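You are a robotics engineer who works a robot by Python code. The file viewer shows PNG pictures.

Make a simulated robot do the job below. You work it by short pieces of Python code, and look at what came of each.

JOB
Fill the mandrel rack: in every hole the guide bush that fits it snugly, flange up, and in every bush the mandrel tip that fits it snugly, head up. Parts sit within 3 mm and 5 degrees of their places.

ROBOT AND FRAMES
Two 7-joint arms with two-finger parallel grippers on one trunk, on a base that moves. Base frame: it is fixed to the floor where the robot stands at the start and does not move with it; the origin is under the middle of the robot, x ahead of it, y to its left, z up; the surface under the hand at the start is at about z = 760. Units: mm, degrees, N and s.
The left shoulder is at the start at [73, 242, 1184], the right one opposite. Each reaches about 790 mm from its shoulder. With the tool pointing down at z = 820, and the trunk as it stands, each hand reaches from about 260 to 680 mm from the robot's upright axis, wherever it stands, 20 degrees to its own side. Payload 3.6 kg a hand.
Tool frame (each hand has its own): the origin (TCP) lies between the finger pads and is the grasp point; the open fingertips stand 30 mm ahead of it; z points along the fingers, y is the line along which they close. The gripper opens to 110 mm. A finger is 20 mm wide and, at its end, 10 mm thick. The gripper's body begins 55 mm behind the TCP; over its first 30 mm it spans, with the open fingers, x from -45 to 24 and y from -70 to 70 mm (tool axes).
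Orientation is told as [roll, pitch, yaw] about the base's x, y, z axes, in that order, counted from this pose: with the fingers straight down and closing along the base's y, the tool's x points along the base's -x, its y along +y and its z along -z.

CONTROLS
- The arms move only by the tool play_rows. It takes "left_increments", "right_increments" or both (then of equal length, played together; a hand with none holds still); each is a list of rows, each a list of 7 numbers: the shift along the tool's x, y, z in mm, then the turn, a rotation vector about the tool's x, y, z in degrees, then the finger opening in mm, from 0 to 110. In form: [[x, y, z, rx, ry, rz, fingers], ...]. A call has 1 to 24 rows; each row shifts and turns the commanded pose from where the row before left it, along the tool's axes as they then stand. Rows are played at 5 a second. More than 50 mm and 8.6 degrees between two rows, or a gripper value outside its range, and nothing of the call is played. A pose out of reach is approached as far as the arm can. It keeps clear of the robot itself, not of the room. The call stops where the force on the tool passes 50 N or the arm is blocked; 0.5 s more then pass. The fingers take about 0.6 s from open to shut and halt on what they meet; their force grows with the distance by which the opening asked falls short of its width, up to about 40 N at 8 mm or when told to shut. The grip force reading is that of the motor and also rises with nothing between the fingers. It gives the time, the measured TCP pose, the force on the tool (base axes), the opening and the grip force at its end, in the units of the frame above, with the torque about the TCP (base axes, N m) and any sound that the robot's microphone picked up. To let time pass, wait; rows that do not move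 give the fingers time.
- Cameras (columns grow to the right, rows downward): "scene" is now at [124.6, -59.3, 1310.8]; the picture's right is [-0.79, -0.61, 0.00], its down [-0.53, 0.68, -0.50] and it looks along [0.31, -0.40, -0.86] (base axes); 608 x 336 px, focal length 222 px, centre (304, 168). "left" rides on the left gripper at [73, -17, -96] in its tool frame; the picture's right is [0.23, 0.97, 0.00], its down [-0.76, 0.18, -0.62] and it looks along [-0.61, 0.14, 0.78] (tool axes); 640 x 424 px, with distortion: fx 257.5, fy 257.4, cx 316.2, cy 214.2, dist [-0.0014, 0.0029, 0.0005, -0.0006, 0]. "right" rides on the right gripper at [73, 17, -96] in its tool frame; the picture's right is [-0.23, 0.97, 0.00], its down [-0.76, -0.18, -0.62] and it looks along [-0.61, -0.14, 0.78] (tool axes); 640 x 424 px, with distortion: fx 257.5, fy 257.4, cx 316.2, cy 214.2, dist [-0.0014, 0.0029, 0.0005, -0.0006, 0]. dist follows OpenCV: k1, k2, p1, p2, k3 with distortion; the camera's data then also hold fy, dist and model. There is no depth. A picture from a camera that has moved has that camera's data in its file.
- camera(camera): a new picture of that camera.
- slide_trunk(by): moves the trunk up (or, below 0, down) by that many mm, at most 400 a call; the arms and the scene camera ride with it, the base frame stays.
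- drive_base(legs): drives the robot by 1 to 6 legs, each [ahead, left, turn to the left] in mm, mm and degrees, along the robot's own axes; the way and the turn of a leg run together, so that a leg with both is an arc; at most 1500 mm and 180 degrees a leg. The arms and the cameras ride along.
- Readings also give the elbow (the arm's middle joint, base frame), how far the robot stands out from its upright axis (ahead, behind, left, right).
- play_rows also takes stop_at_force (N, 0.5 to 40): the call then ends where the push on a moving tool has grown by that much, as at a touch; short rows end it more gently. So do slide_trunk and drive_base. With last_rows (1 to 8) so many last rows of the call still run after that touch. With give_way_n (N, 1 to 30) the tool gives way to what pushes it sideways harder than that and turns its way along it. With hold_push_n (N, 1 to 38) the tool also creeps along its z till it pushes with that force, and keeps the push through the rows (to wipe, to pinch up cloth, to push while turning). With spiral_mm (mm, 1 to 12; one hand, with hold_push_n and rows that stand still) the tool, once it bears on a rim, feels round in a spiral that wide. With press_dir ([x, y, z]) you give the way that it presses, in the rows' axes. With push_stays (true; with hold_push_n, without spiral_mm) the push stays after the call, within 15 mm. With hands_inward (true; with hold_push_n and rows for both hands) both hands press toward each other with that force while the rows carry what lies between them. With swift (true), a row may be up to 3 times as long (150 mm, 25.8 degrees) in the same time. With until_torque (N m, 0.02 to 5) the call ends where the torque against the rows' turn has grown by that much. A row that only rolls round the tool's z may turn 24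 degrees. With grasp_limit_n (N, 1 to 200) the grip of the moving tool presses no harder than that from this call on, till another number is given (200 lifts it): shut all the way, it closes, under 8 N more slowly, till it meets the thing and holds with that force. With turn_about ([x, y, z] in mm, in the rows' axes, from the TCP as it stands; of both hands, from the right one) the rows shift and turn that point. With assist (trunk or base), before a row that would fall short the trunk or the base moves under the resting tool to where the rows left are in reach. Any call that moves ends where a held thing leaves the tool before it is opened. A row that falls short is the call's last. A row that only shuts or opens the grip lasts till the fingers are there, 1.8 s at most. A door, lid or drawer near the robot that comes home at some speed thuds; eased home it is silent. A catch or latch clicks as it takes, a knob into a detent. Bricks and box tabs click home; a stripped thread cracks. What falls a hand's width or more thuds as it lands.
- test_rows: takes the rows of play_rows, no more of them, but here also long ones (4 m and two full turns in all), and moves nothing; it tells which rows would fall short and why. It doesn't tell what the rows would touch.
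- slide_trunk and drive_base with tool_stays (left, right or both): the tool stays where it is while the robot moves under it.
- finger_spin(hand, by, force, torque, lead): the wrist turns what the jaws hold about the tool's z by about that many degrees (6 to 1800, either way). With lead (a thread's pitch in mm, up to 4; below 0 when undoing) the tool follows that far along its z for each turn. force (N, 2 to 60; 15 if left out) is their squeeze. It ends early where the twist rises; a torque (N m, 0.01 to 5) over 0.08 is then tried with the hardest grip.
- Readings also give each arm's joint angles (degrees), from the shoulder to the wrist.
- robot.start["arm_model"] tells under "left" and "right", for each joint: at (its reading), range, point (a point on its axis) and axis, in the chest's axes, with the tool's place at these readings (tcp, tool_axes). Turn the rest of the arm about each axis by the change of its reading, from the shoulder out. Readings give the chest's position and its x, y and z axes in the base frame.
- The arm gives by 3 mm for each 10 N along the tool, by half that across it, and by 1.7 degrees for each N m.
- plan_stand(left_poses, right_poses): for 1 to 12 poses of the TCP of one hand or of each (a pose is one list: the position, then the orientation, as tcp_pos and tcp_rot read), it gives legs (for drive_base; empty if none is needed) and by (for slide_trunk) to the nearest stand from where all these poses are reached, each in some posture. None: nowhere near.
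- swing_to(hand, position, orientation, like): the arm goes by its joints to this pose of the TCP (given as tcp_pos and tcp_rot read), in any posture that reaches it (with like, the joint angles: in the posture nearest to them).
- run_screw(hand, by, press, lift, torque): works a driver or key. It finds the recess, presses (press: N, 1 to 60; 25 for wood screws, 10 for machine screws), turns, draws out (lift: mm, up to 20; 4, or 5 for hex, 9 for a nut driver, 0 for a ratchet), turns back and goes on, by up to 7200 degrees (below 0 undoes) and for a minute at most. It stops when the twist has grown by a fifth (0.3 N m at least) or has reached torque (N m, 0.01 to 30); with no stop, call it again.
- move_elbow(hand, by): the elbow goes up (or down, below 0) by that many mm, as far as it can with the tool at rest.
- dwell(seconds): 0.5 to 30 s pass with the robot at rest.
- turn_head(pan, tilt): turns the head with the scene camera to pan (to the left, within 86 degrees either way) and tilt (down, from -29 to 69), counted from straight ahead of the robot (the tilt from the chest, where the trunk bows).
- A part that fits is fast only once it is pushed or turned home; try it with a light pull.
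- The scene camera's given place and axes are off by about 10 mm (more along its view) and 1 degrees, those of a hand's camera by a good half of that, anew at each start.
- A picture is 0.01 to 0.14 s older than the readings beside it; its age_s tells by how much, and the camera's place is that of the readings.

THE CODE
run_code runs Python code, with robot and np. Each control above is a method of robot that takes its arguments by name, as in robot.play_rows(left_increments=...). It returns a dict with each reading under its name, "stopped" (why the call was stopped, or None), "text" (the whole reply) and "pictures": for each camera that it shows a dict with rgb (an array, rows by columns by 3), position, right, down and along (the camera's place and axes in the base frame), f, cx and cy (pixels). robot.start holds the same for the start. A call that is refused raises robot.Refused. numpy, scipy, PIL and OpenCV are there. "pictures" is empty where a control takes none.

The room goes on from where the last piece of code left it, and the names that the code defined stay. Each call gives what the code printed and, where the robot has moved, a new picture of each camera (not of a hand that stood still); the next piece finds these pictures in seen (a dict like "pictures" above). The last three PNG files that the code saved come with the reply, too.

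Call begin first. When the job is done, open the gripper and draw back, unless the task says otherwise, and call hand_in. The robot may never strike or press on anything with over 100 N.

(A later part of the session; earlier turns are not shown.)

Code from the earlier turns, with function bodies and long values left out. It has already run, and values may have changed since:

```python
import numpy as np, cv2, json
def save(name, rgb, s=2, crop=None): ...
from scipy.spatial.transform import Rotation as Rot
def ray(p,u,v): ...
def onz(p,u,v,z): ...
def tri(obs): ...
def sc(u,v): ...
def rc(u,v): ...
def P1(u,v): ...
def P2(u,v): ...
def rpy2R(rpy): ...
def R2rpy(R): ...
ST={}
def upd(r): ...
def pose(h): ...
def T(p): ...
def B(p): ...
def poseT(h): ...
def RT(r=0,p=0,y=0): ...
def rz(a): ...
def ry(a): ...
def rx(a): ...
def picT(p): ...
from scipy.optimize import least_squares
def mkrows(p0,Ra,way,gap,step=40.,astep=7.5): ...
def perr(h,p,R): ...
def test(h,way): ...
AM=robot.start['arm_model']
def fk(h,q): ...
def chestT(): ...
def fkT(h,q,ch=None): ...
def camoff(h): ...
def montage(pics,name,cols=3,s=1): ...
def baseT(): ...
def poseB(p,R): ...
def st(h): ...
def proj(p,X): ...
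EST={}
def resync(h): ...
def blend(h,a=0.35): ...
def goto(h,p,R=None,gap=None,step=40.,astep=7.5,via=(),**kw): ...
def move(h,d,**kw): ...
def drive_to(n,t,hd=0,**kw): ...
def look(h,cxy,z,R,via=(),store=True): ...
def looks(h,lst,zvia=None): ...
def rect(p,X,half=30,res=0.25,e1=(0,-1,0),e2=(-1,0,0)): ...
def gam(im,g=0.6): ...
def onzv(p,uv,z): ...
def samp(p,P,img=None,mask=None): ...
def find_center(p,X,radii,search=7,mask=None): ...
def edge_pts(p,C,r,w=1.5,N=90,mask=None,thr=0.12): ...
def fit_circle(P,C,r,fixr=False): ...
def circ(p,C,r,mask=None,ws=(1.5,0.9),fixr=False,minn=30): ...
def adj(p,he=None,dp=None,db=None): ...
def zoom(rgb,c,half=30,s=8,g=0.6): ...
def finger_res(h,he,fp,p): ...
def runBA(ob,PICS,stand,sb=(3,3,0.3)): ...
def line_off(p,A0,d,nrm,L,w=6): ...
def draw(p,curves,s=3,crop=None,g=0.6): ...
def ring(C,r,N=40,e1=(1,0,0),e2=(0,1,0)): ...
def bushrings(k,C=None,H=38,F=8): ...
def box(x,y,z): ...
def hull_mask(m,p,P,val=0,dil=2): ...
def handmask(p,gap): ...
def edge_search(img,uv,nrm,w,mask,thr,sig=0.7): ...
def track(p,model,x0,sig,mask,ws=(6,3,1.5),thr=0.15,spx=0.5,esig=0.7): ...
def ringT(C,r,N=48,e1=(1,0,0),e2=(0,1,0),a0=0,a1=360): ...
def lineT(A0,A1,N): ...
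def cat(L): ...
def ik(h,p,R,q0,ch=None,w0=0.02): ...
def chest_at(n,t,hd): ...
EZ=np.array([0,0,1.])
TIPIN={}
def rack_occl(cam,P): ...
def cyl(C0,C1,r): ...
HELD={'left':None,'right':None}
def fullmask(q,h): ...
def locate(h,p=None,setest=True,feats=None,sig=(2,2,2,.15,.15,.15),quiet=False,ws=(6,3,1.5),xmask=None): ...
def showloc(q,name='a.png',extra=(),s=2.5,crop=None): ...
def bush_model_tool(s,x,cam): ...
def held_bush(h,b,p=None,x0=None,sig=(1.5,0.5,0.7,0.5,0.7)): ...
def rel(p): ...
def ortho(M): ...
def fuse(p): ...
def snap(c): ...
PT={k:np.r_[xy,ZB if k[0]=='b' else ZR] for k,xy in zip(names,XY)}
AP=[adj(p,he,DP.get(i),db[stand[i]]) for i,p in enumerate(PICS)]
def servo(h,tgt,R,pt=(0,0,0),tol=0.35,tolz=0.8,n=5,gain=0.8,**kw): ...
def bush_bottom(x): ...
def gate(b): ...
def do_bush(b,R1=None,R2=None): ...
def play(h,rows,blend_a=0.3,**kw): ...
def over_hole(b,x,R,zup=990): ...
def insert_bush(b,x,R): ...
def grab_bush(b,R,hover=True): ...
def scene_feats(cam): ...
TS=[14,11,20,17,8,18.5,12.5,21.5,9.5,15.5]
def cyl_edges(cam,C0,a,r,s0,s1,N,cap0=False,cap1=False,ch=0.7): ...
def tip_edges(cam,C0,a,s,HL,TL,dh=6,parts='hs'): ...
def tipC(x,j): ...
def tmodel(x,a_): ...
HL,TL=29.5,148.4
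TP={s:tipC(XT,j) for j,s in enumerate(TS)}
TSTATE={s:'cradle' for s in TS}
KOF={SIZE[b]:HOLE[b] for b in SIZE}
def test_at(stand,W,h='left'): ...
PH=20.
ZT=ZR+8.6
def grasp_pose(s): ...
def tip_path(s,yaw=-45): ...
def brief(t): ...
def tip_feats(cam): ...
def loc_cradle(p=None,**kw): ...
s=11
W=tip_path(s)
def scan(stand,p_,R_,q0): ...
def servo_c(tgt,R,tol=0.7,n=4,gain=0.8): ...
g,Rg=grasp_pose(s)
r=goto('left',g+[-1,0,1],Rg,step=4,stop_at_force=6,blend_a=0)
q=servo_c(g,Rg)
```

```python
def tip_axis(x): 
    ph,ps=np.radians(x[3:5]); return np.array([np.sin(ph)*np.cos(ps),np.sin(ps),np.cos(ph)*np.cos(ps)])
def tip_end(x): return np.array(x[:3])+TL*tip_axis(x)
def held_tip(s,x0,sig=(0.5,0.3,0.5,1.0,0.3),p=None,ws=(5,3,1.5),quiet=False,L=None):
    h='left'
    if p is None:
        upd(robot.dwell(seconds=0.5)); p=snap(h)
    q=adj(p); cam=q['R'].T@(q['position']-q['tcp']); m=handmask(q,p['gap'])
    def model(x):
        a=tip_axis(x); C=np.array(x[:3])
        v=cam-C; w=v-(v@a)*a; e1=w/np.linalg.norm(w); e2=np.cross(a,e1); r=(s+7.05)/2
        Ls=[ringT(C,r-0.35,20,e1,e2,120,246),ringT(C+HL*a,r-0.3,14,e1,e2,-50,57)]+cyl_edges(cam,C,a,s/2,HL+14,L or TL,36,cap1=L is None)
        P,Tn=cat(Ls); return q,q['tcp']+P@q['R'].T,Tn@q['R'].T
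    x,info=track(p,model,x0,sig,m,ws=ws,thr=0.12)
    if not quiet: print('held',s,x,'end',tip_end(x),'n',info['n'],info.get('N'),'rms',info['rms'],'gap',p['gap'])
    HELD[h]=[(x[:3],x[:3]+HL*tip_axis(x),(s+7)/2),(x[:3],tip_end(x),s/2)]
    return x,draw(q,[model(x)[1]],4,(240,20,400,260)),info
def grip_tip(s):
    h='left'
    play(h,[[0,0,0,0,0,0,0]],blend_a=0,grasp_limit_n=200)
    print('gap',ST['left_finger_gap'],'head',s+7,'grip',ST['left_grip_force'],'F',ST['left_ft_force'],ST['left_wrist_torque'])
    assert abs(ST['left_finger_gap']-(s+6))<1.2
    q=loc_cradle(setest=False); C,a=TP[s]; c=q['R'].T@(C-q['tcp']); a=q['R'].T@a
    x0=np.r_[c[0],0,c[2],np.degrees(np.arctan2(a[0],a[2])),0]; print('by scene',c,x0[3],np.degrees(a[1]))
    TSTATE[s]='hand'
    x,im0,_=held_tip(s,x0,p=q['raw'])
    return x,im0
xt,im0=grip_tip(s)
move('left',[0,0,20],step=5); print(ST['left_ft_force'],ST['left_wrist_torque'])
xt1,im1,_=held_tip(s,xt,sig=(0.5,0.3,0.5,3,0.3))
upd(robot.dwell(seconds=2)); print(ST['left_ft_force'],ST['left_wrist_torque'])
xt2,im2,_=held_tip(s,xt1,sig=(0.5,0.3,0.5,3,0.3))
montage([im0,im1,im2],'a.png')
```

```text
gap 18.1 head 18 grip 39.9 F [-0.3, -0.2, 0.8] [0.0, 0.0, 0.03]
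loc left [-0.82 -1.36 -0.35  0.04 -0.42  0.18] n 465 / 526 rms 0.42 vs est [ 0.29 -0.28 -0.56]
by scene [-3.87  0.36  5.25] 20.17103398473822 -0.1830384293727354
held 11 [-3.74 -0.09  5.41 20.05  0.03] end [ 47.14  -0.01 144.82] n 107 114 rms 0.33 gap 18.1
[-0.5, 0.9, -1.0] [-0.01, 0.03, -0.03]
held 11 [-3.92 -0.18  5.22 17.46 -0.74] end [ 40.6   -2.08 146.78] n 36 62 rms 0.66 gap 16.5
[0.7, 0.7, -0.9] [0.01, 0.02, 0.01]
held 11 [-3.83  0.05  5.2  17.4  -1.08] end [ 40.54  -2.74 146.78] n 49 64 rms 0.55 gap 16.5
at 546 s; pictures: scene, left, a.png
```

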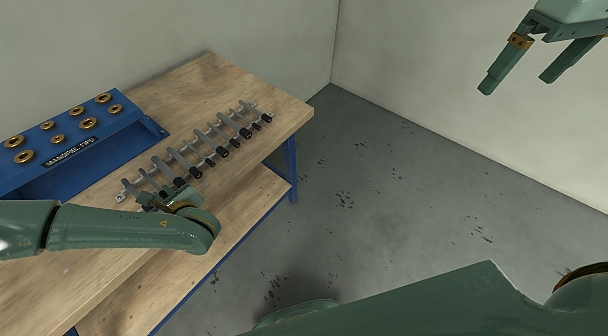

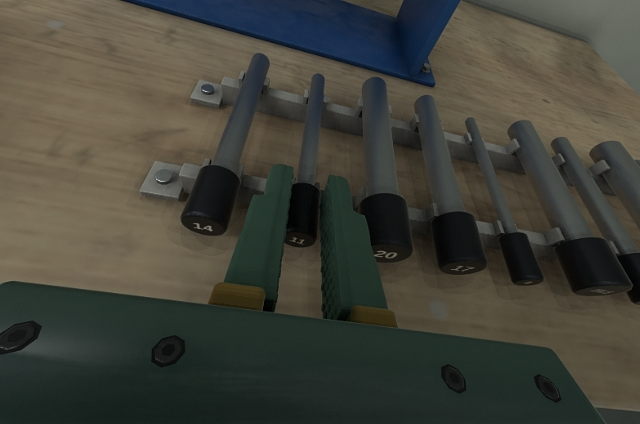

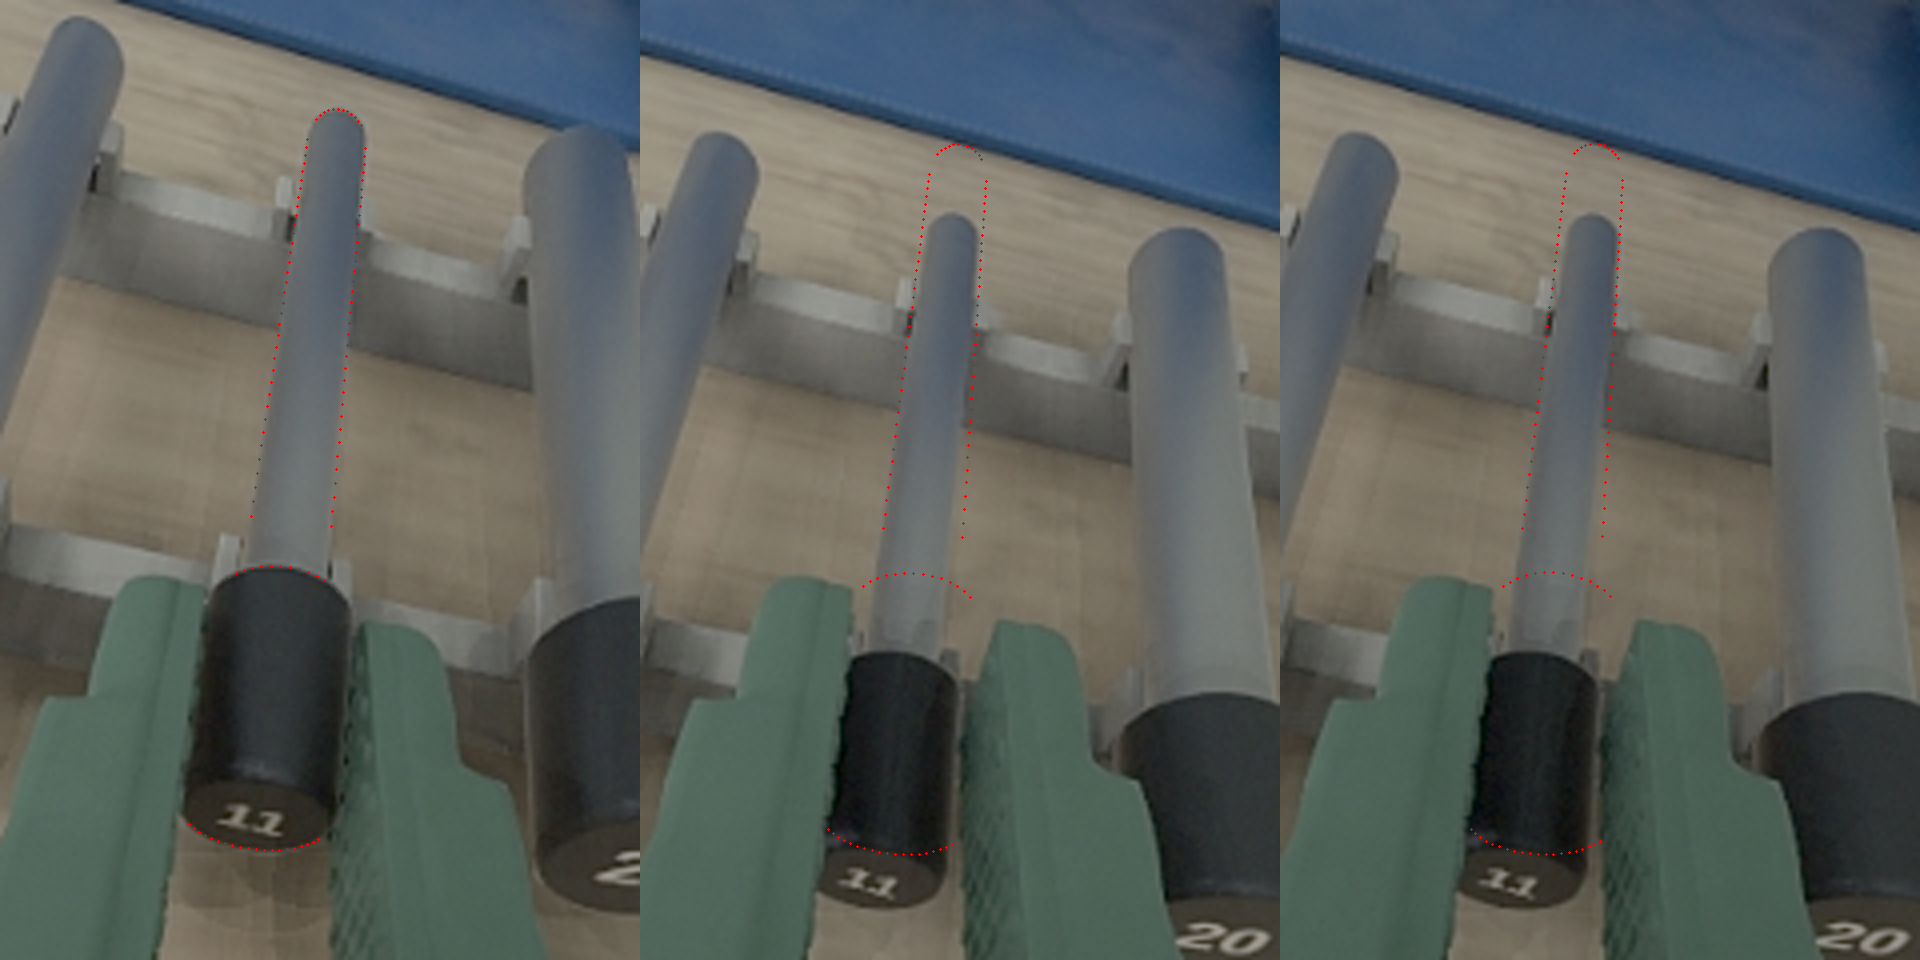

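```python
r=upd(robot.dwell(seconds=1)); print(r['text'][:420])
HELD['left']=None
q=loc_cradle(); C,a=TP[11]; c=q['R'].T@(C-q['tcp']); print('cradle place in tool',c,'tcp-g',q['tcp']-g)
x0=np.r_[c[0],0,c[2],20,0]
xx,im,_=held_tip(11,x0,sig=(3,1,3,3,1),p=q['raw'],ws=(8,5,3,1.5)); HELD['left']=None
print('head end moved',q['tcp']+q['R']@xx[:3]-C,'end moved',q['tcp']+q['R']@tip_end(xx)-(C+TL*a))
save('a.png',im,1)
save('b.png',gam(q['rgb'],0.5),9,(245,140,375,260))
```

```text
clock: 547.3
left_tcp_pos: [150.7, -429.1, 809.6]
left_tcp_rot: [0.5, 69.3, 159.0]
left_ft_force: [-0.2, 0.5, -1.0]
left_mean force: [-0.36, 0.0, -0.94]
left_wrist_torque: [0.04, 0.03, 0.03]
left_finger_gap: 16.5
left_grip_force: 39.9
left_joint angles: [76.3, 28.1, -125.5, 103.1, 55.0, -134.3, 9.8]
left_elbow: [169.4, -236.4, 1059.5]
right_tcp_pos: [-488.9, -700.0, 1118.3]
right_tcp_rot: [0.0, 0.0, -57.3]
right_ft_f
loc left [-0.52 -0.47 -0.68  0.05 -0.39  0.15] n 429 / 470 rms 0.39 vs est [ 0.68  0.16 -0.8 ]
cradle place in tool [-22.52   0.75  11.75] tcp-g [ 0.77  0.83 19.38]
held 11 [-18.58  -0.14  10.12  18.38  -0.01] end [ 28.22  -0.17 150.95] n 103 106 rms 0.31 gap 16.5
head end moved [-0.17  0.9   4.26] end moved [-0.25  0.32 -0.74]
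at 548 s; pictures: scene, a.png, b.png
```

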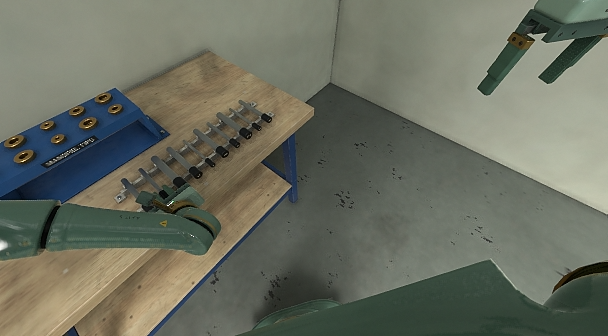

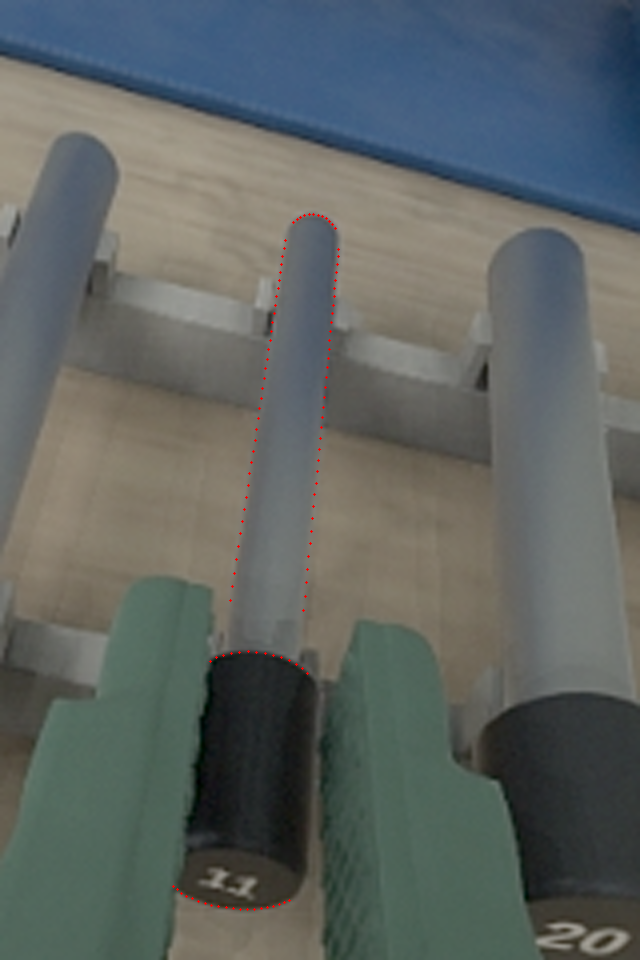

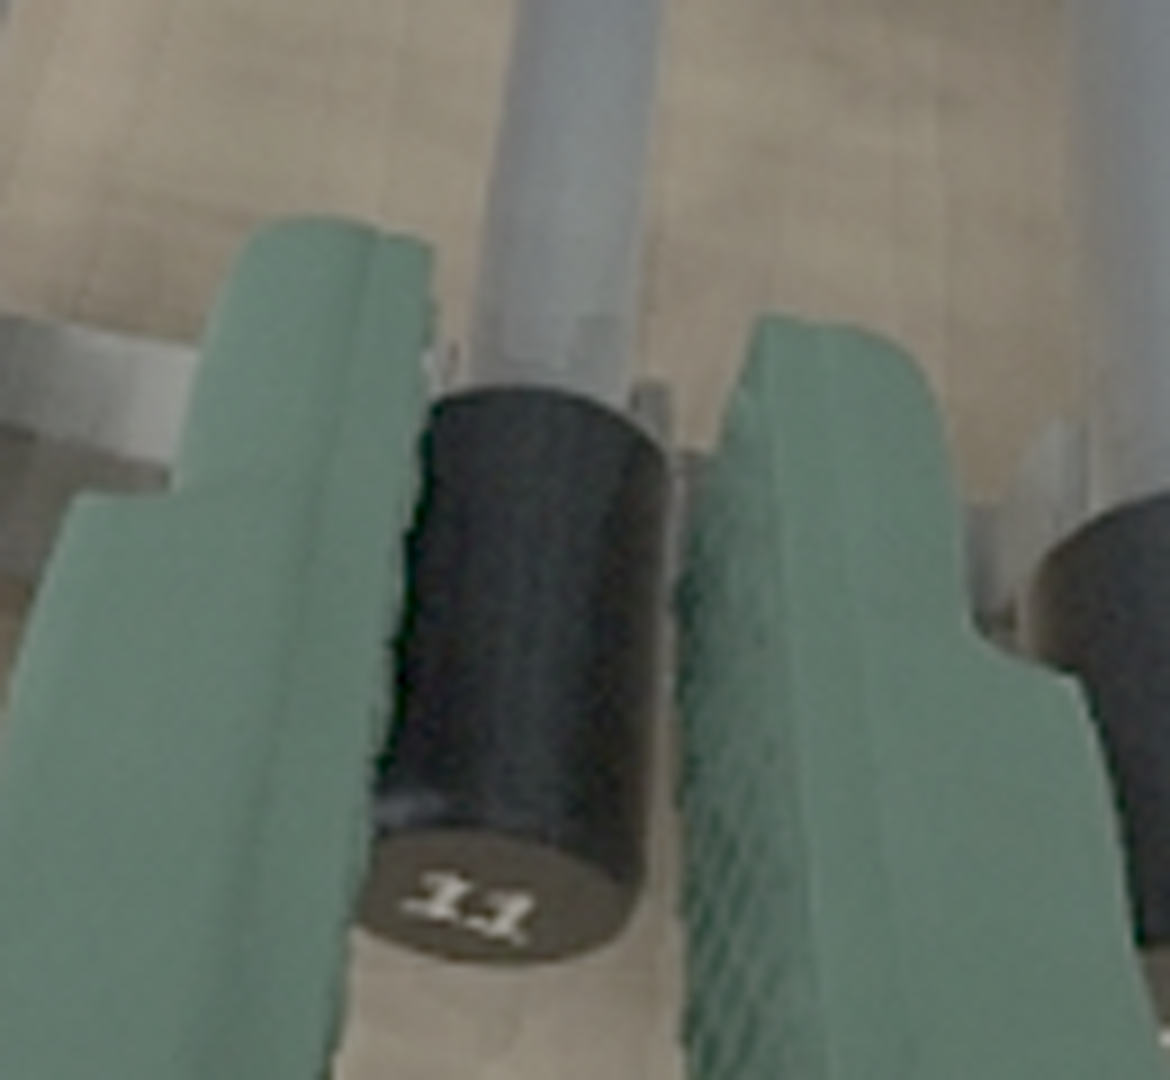

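```python
move('left',[0,0,-4],step=1.5,stop_at_force=4)
play('left',[[0,0,0,0,0,0,30]],blend_a=0); TSTATE[11]='cradle'
move('left',[0,0,12],step=5)
q=loc_cradle(); QH=q
def tabbox(s,u0,u1,z1,w0=0.5,w1=3.5):
    C,a=TP[s]; l=np.cross(EZ,a); L=[]
    for sg in(-1,1):
        P=[[C+u*a+sg*(s/2+w)*l+(z-C[2])*EZ for u,w in((u0,w0),(u0,w1),(u1,w1),(u1,w0))] for z in(778.5,z1)]
        for i in range(4): L+=[lineT(P[1][i],P[1][(i+1)%4],5)[0],lineT(P[0][i],P[1][i],5)[0]]
    return np.vstack(L)
tb=np.vstack([tabbox(s_,32,42,778.5+s_/2) for s_ in TS])
save('a.png',draw(q,[tb],5,(340,130,640,310)),1)
save('b.png',draw(AP[24],[tb],6,(170,60,430,140)),1)
save('c.png',draw(AP[26],[tb],5,(300,60,640,200)),1)
```

```text
loc left [-0.17 -0.96  0.12  0.08 -0.44  0.18] n 463 / 527 rms 0.43 vs est [-0.3  -0.22  0.16]
at 551 s; pictures: scene, left, a.png, b.png, c.png
```

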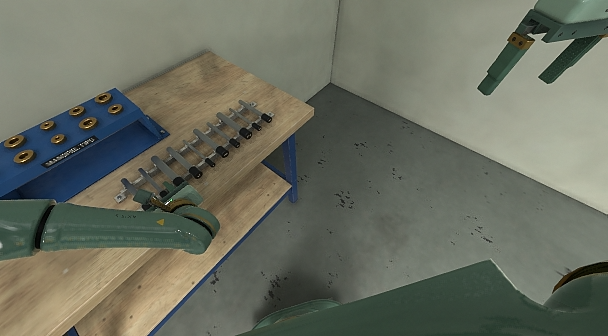

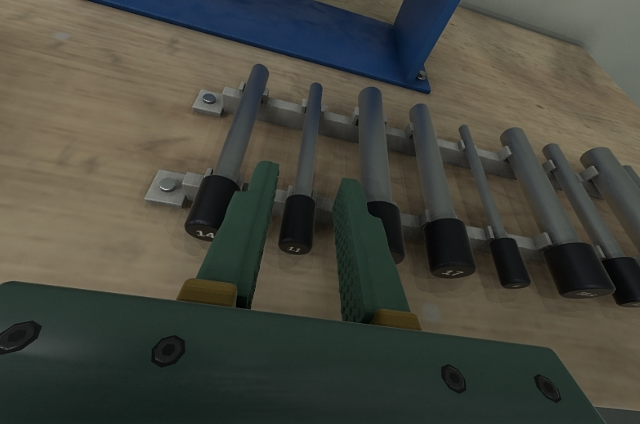

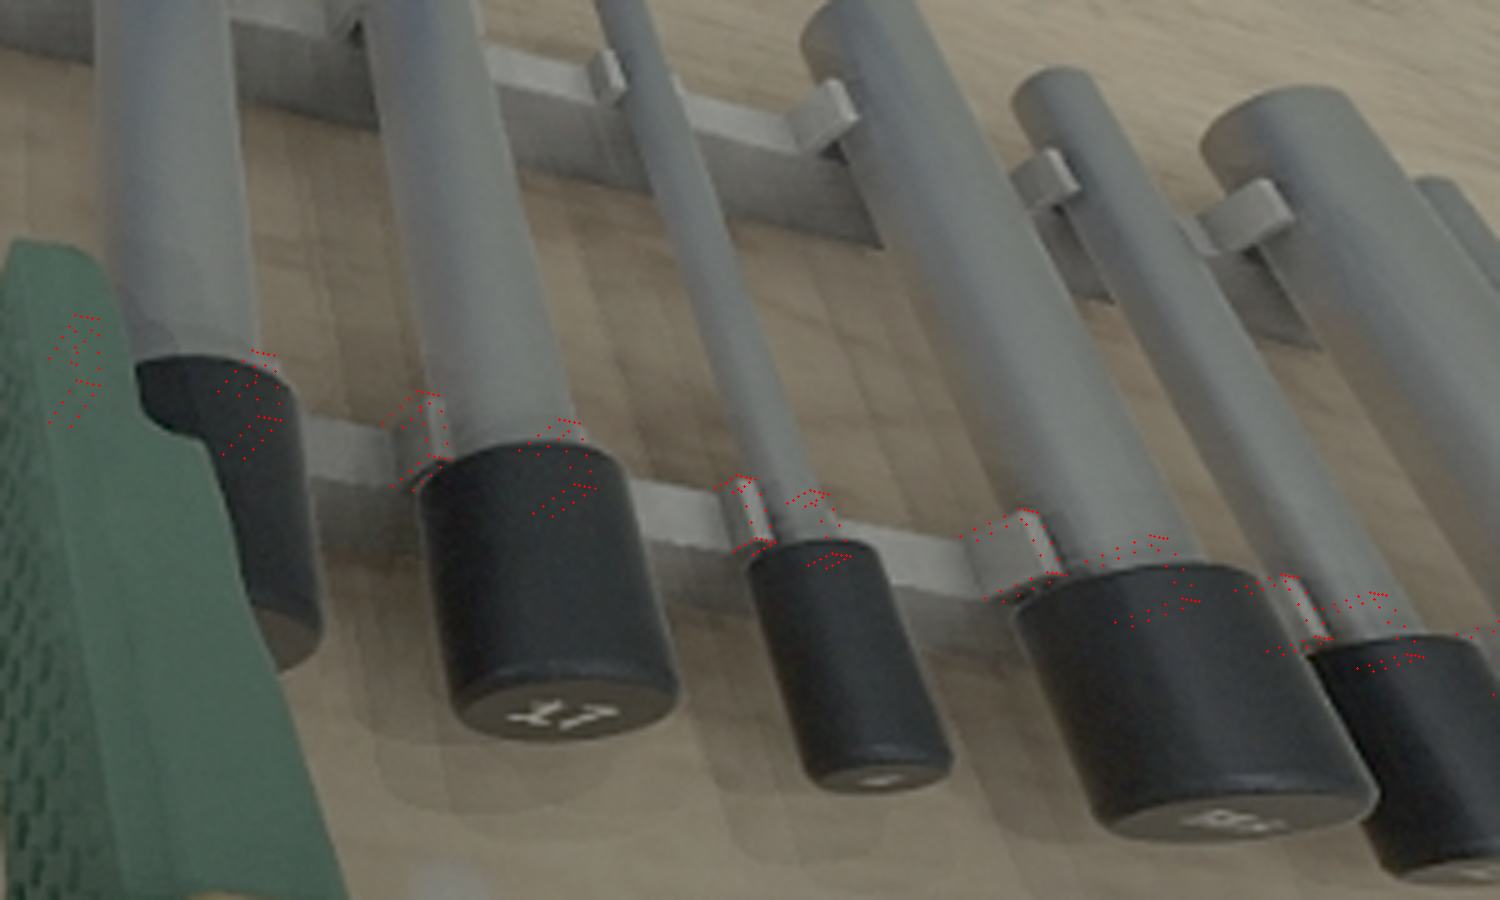

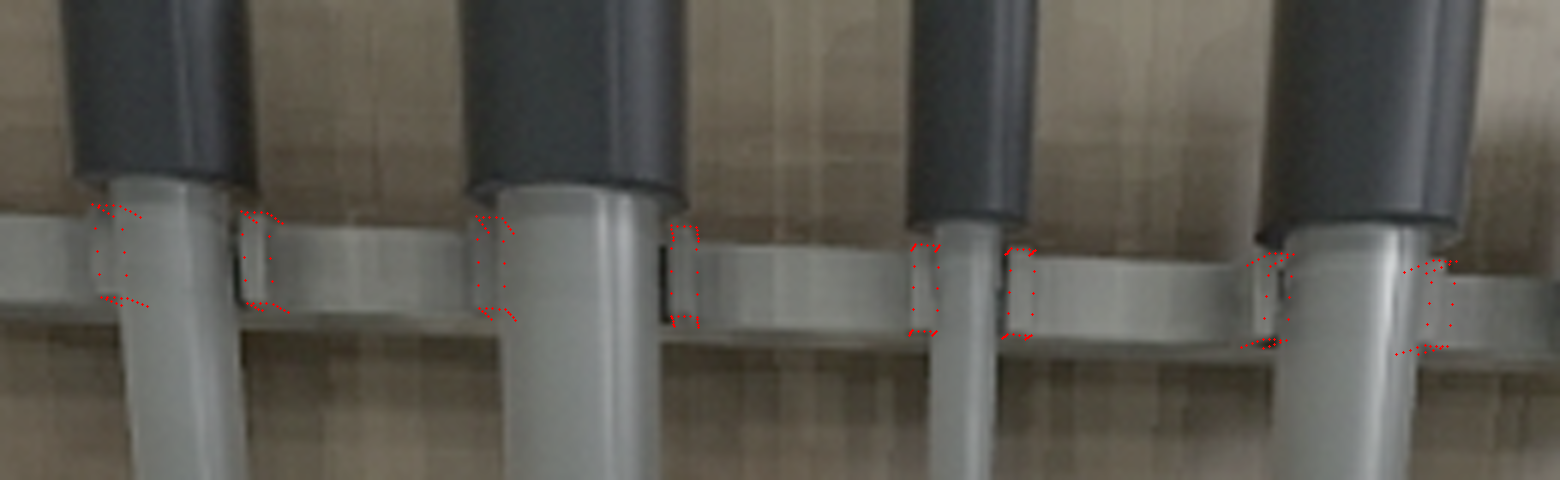

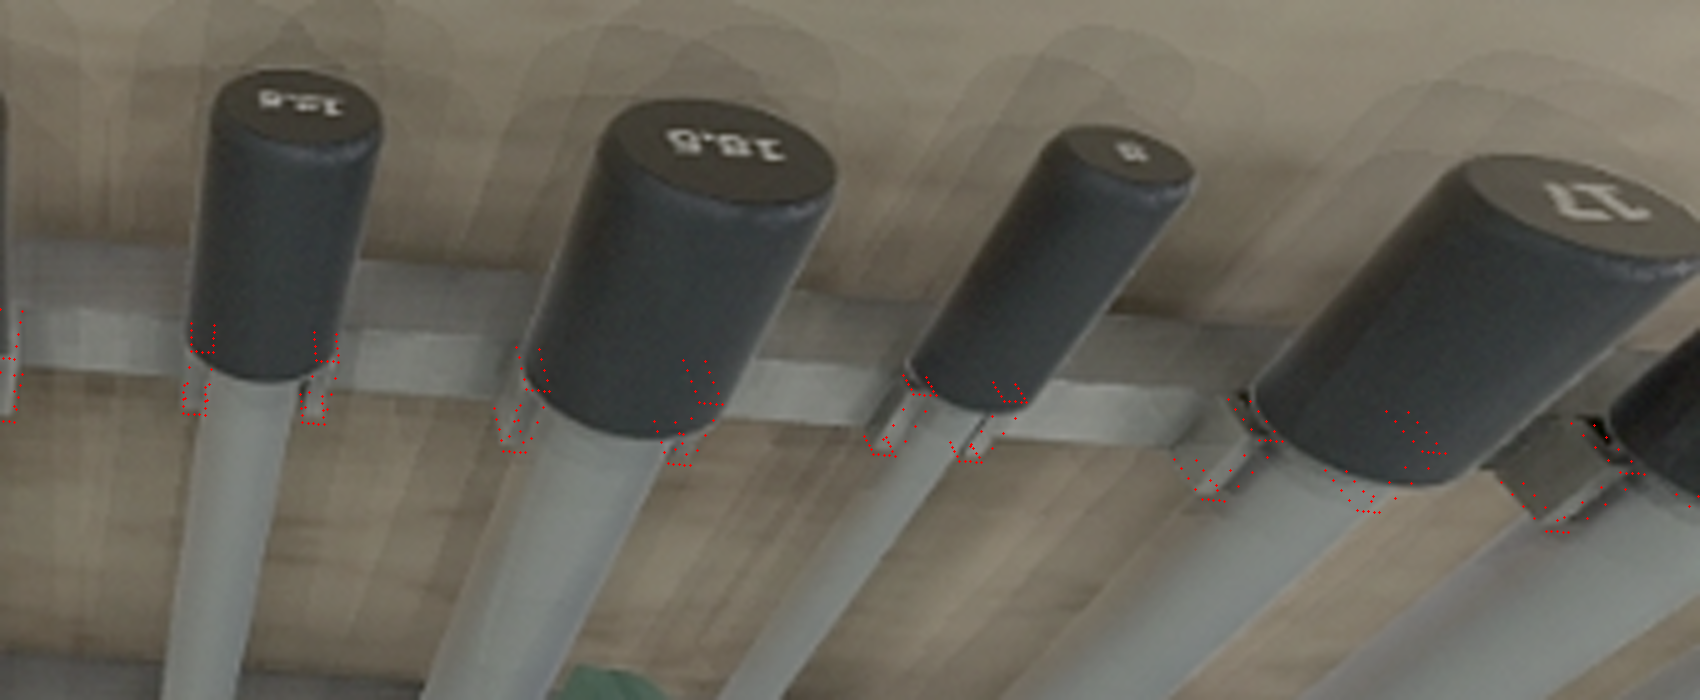

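```python
s=11
r=goto('left',g+[-1,0,1],Rg,step=4,stop_at_force=6,blend_a=0)
q=servo_c(g+[-1,0,0],Rg,tol=0.6)
xt,im0=grip_tip(s); ims=[im0]; x=xt
for i in range(3):
    r=move('left',[0,0,2],step=1,stop_at_force=8)
    upd(robot.dwell(seconds=0.5)); print('F',ST['left_mean force'],ST['left_wrist_torque'],'gap',ST['left_finger_gap'],ST['left_grip_force'])
    x,im,_=held_tip(s,x,sig=(1.5,0.3,1,2,0.3)); q=loc_cradle(quiet=True); print('   tcp-g',q['tcp']-g)
    ims.append(im)
    if r['stopped']: break
montage(ims,'a.png',4,0.75)
```

```text
servo 0 e [ 0.64  1.77 -2.27] ang [ 0.12 -0.21  0.23] n 459 rms 0.43
  servo 1 e [ 0.89 -1.04 -0.26] ang [ 0.12 -0.22  0.22] n 464 rms 0.44
  servo 2 e [0.03 0.18 0.15] ang [ 0.13 -0.21  0.23] n 467 rms 0.45
gap 18.2 head 18 grip 40.4 F [-1.3, 0.0, 0.0] [-0.04, -0.01, -0.04]
loc left [ 0.41 -0.76  0.35  0.01 -0.36  0.1 ] n 449 / 527 rms 0.47 vs est [ 0.21 -0.23  0.3 ]
by scene [-3.93 -0.39  6.57] 20.264183461567306 0.2800184552014855
held 11 [-3.66 -0.08  6.77 20.09 -0.19] end [ 47.31  -0.58 146.14] n 110 114 rms 0.32 gap 18.1
F [-0.12, 0.89, -0.89] [0.06, 0.11, 0.03] gap 18.1 39.8
held 11 [-3.65 -0.13  6.74 20.09 -0.15] end [ 47.32  -0.52 146.11] n 107 114 rms 0.32 gap 18.1
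   tcp-g [-0.17 -0.37  1.53]
F [-0.54, 0.03, -0.88] [0.04, 0.05, -0.03] gap 18.1 39.5
held 11 [-3.59 -0.13  6.63 20.05 -0.13] end [ 47.29  -0.48 146.04] n 109 112 rms 0.29 gap 18.1
   tcp-g [0.25 0.64 3.08]
F [0.22, -0.04, -1.6] [0.03, 0.12, 0.0] gap 18.1 39.6
held 11 [-3.56 -0.15  6.59 20.04 -0.11] end [ 47.3   -0.44 146.  ] n 111 115 rms 0.31 gap 18.1
   tcp-g [-0.01  0.25  4.87]
at 563 s; pictures: scene, left, a.png
```

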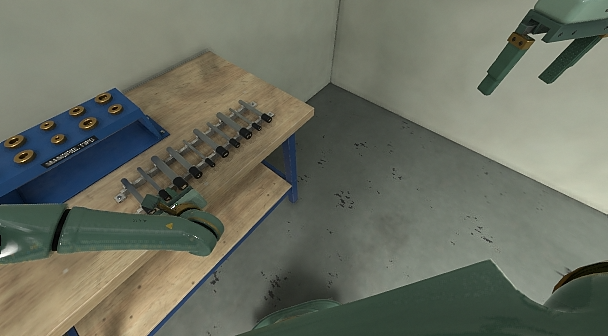

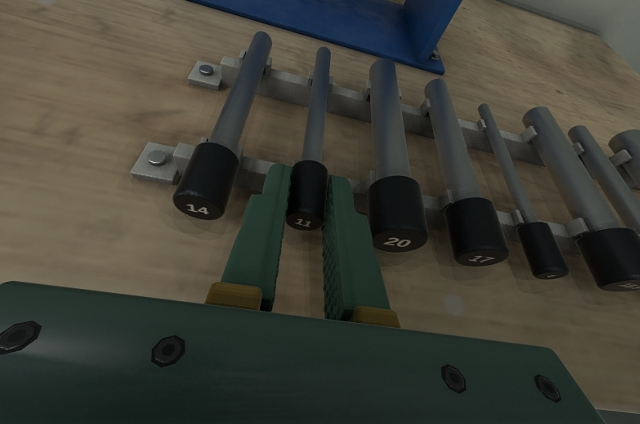

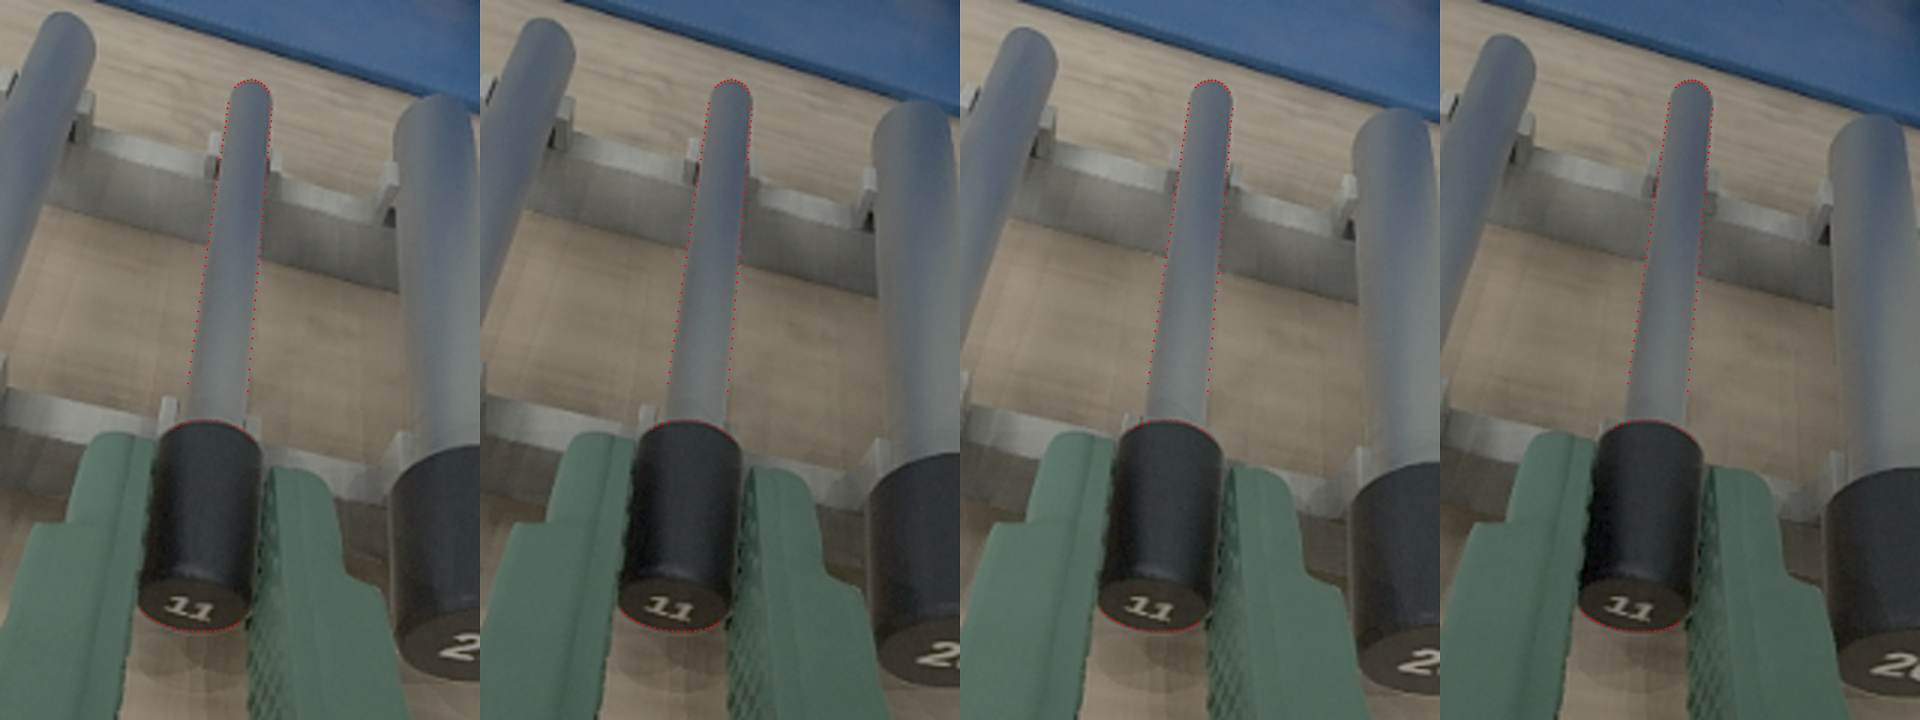

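```python
def upright(x,yaw):
    R=RT(0,-PH,yaw); a=R@tip_axis(x); v=np.cross(a,-EZ); sn=np.linalg.norm(v)
    return Rot.from_rotvec(v/sn*np.arcsin(sn)).as_matrix()@R if sn>1e-9 else R
def erect(s,x,yaw=-40):
    h='left'; C,a=TP[s]; g,Rg=grasp_pose(s); et=tip_end(x); E=C+TL*a+[0,0,40]
    W=[(E-Rg@et,Rg)]
    for an in (15,30,45,60,75,90):
        R=ry(an)@Rg; W.append((E-R@et,R))
    for yw in np.linspace(-180,yaw,5)[1:]:
        R=RT(0,-PH,yw); W.append((E-R@et,R))
    t=test(h,W); assert 'every' in t,t
    goto(h,*W[0],step=10,blend_a=0)
    goto(h,*W[-1],via=W[1:-1],step=30,astep=7.6)
    x,im,info=held_tip(s,x,sig=(0.7,0.3,0.7,1.5,0.3))
    assert info['n']>60
    return x,im
x,im=erect(s,x); save('a.png',im,1); print(ST['left_joint angles'],ST['left_ft_force'])
```

```text
Traceback (most recent call last):
  File "code62", line 18, in <module>
    x,im=erect(s,x); save('a.png',im,1); print(ST['left_joint angles'],ST['left_ft_force'])
         ~~~~~^^^^^
  File "code62", line 12, in erect
    t=test(h,W); assert 'every' in t,t
                        ^^^^^^^^^^^^
AssertionError: left hand would fall short: row 7 (row 7: the arm is stretched; short by 5.0 mm and 2.0 degrees; another posture of the arm reaches the last pose; with assist the robot looks for a place from which the rows are in reach)
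at 563 s; pictures: scene
```

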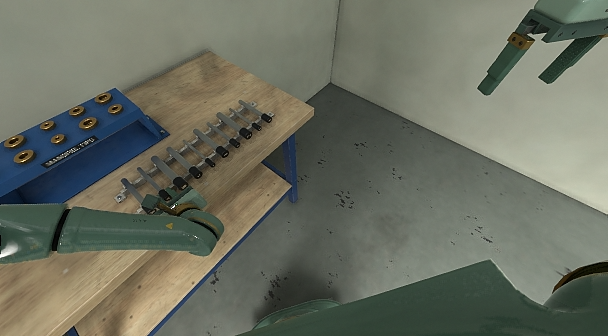

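```python
def erect(s,x,yaw=-40):
    h='left'; C,a=TP[s]; g,Rg=grasp_pose(s); et=tip_end(x); E=C+TL*a+[0,0,40]
    W=[(E-Rg@et,Rg)]
    for an in (15,30,45,60,75,90):
        R=ry(an)@Rg; E2=E-55*a*(1-np.cos(np.radians(an))); W.append((E2-R@et,R))
    for yw in np.linspace(-180,yaw,5)[1:]:
        R=RT(0,-PH,yw); W.append((E2-R@et,R))
    t=test(h,W); assert 'every' in t,t
    goto(h,*W[0],step=10,blend_a=0)
    goto(h,*W[-1],via=W[1:-1],step=30,astep=7.6)
    x,im,info=held_tip(s,x,sig=(0.7,0.3,0.7,1.5,0.3))
    assert info['n']>60
    return x,im
x,im=erect(s,x); save('a.png',im,1); print(ST['left_joint angles'],ST['left_ft_force'])
```

```text
held 11 [-3.61 -0.11  7.03 20.1  -0.1 ] end [ 47.39  -0.37 146.39] n 96 111 rms 0.44 gap 18.1
[119.6, 53.0, -123.8, 101.1, 103.3, -66.2, 62.0] [0.8, -0.1, -2.0]
at 572 s; pictures: scene, left, a.png
```

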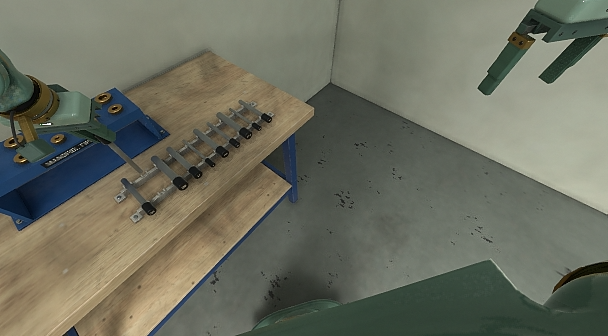

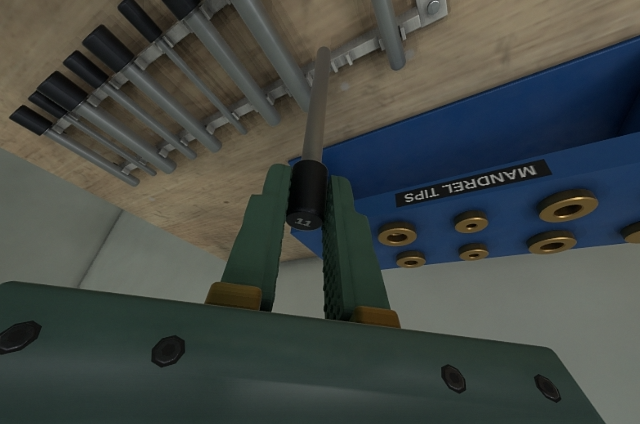

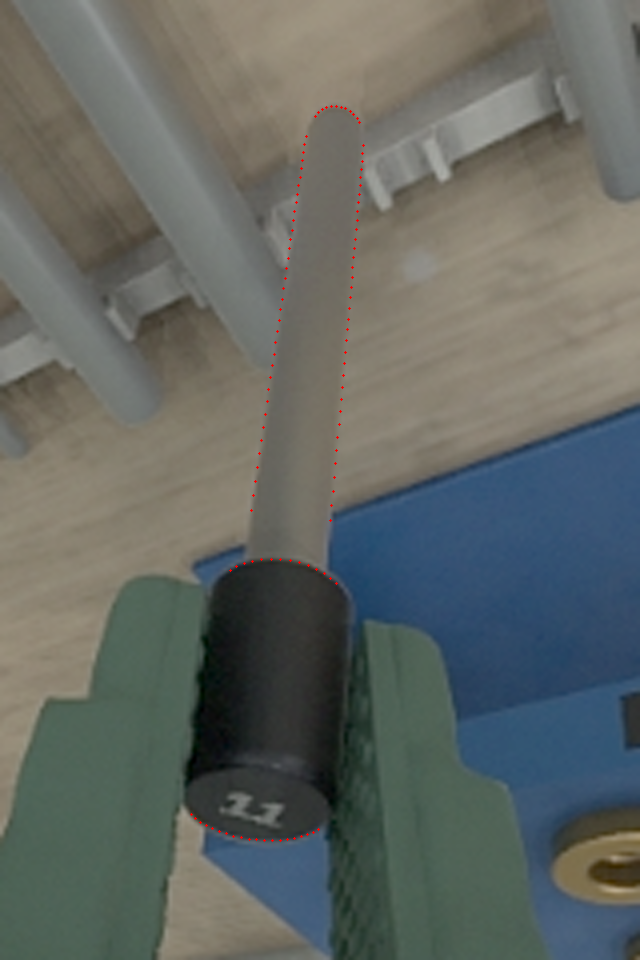

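```python
def heads_mask(m,q):
    for k,s_ in TIPIN.items(): hull_mask(m,q,cyl(PT[k]+8.6*EZ,PT[k]+39*EZ,(s_+7)/2+0.5),dil=1)
def bore(s): return np.array([*PT[KOF[s]][:2],ZT])
def over_bore(s,x,yaw=-40):
    h='left'; Ri=upright(x,yaw); et=tip_end(x); E=EST[h][0]+EST[h][1]@et; Bo=bore(s)
    def path(E): return [(np.array([*E[:2],950])-Ri@et,Ri),(np.array([*Bo[:2],950])-Ri@et,Ri),(Bo+[0,0,25]-Ri@et,Ri)]
    W=path(E); last=[(Bo+[0,0,HL-TL]-Ri@et,Ri)]
    n0,t0,hd=baseT(); sh=fkT(h,ST['left_joint angles'])[2][1]; wr=W[1][0]-190*Ri[:,2]
    d=wr[:2]-sh[:2]; D=np.linalg.norm(d); print('wrist distance',D)
    goto(h,*W[0],step=25)
    if D>530:
        dn=min((D-490)*d[0]/D,-60-n0); dt=(D-490)*d[1]/D
        drive_to(n0+dn,t0+dt,hd); E=EST[h][0]+EST[h][1]@et; W=path(E)
    t=test(h,W[1:]+last); assert 'every' in t,t
    goto(h,*W[2],via=W[1:2],step=25)
    assert abs(ST['left_finger_gap']-(s+7))<0.8
    x,im,info=held_tip(s,x,sig=(0.5,0.3,0.5,1.0,0.3)); assert info['n']>60
    Ri=upright(x,yaw)
    q,e=servo(h,Bo+[0,0,25],Ri,tip_end(x),tol=1.0,tolz=2,n=2,xmask=heads_mask)
    return x,Ri,q,im
x,Ri,q,im=over_bore(s,x); showloc(q); save('b.png',im,1); print(ST['left_joint angles'])
```

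```text
wrist distance 550.1450879677906
base [-179.46 -260.82  -35.5 ]
held 11 [-3.38 -0.09  6.52 20.17 -0.09] end [ 47.79  -0.33 145.82] n 112 113 rms 0.22 gap 18.1
  servo 0 e [ 1.13 -0.6   0.02] ang [-0.22  0.04  0.01] n 446 rms 0.32
  servo 1 e [ 0.06  0.03 -0.01] ang [-0.25  0.01  0.02] n 456 rms 0.29
[129.8, 75.5, -116.9, 80.5, 123.4, -89.2, 25.0]
at 580 s; pictures: scene, right, left, a.png, b.png
```

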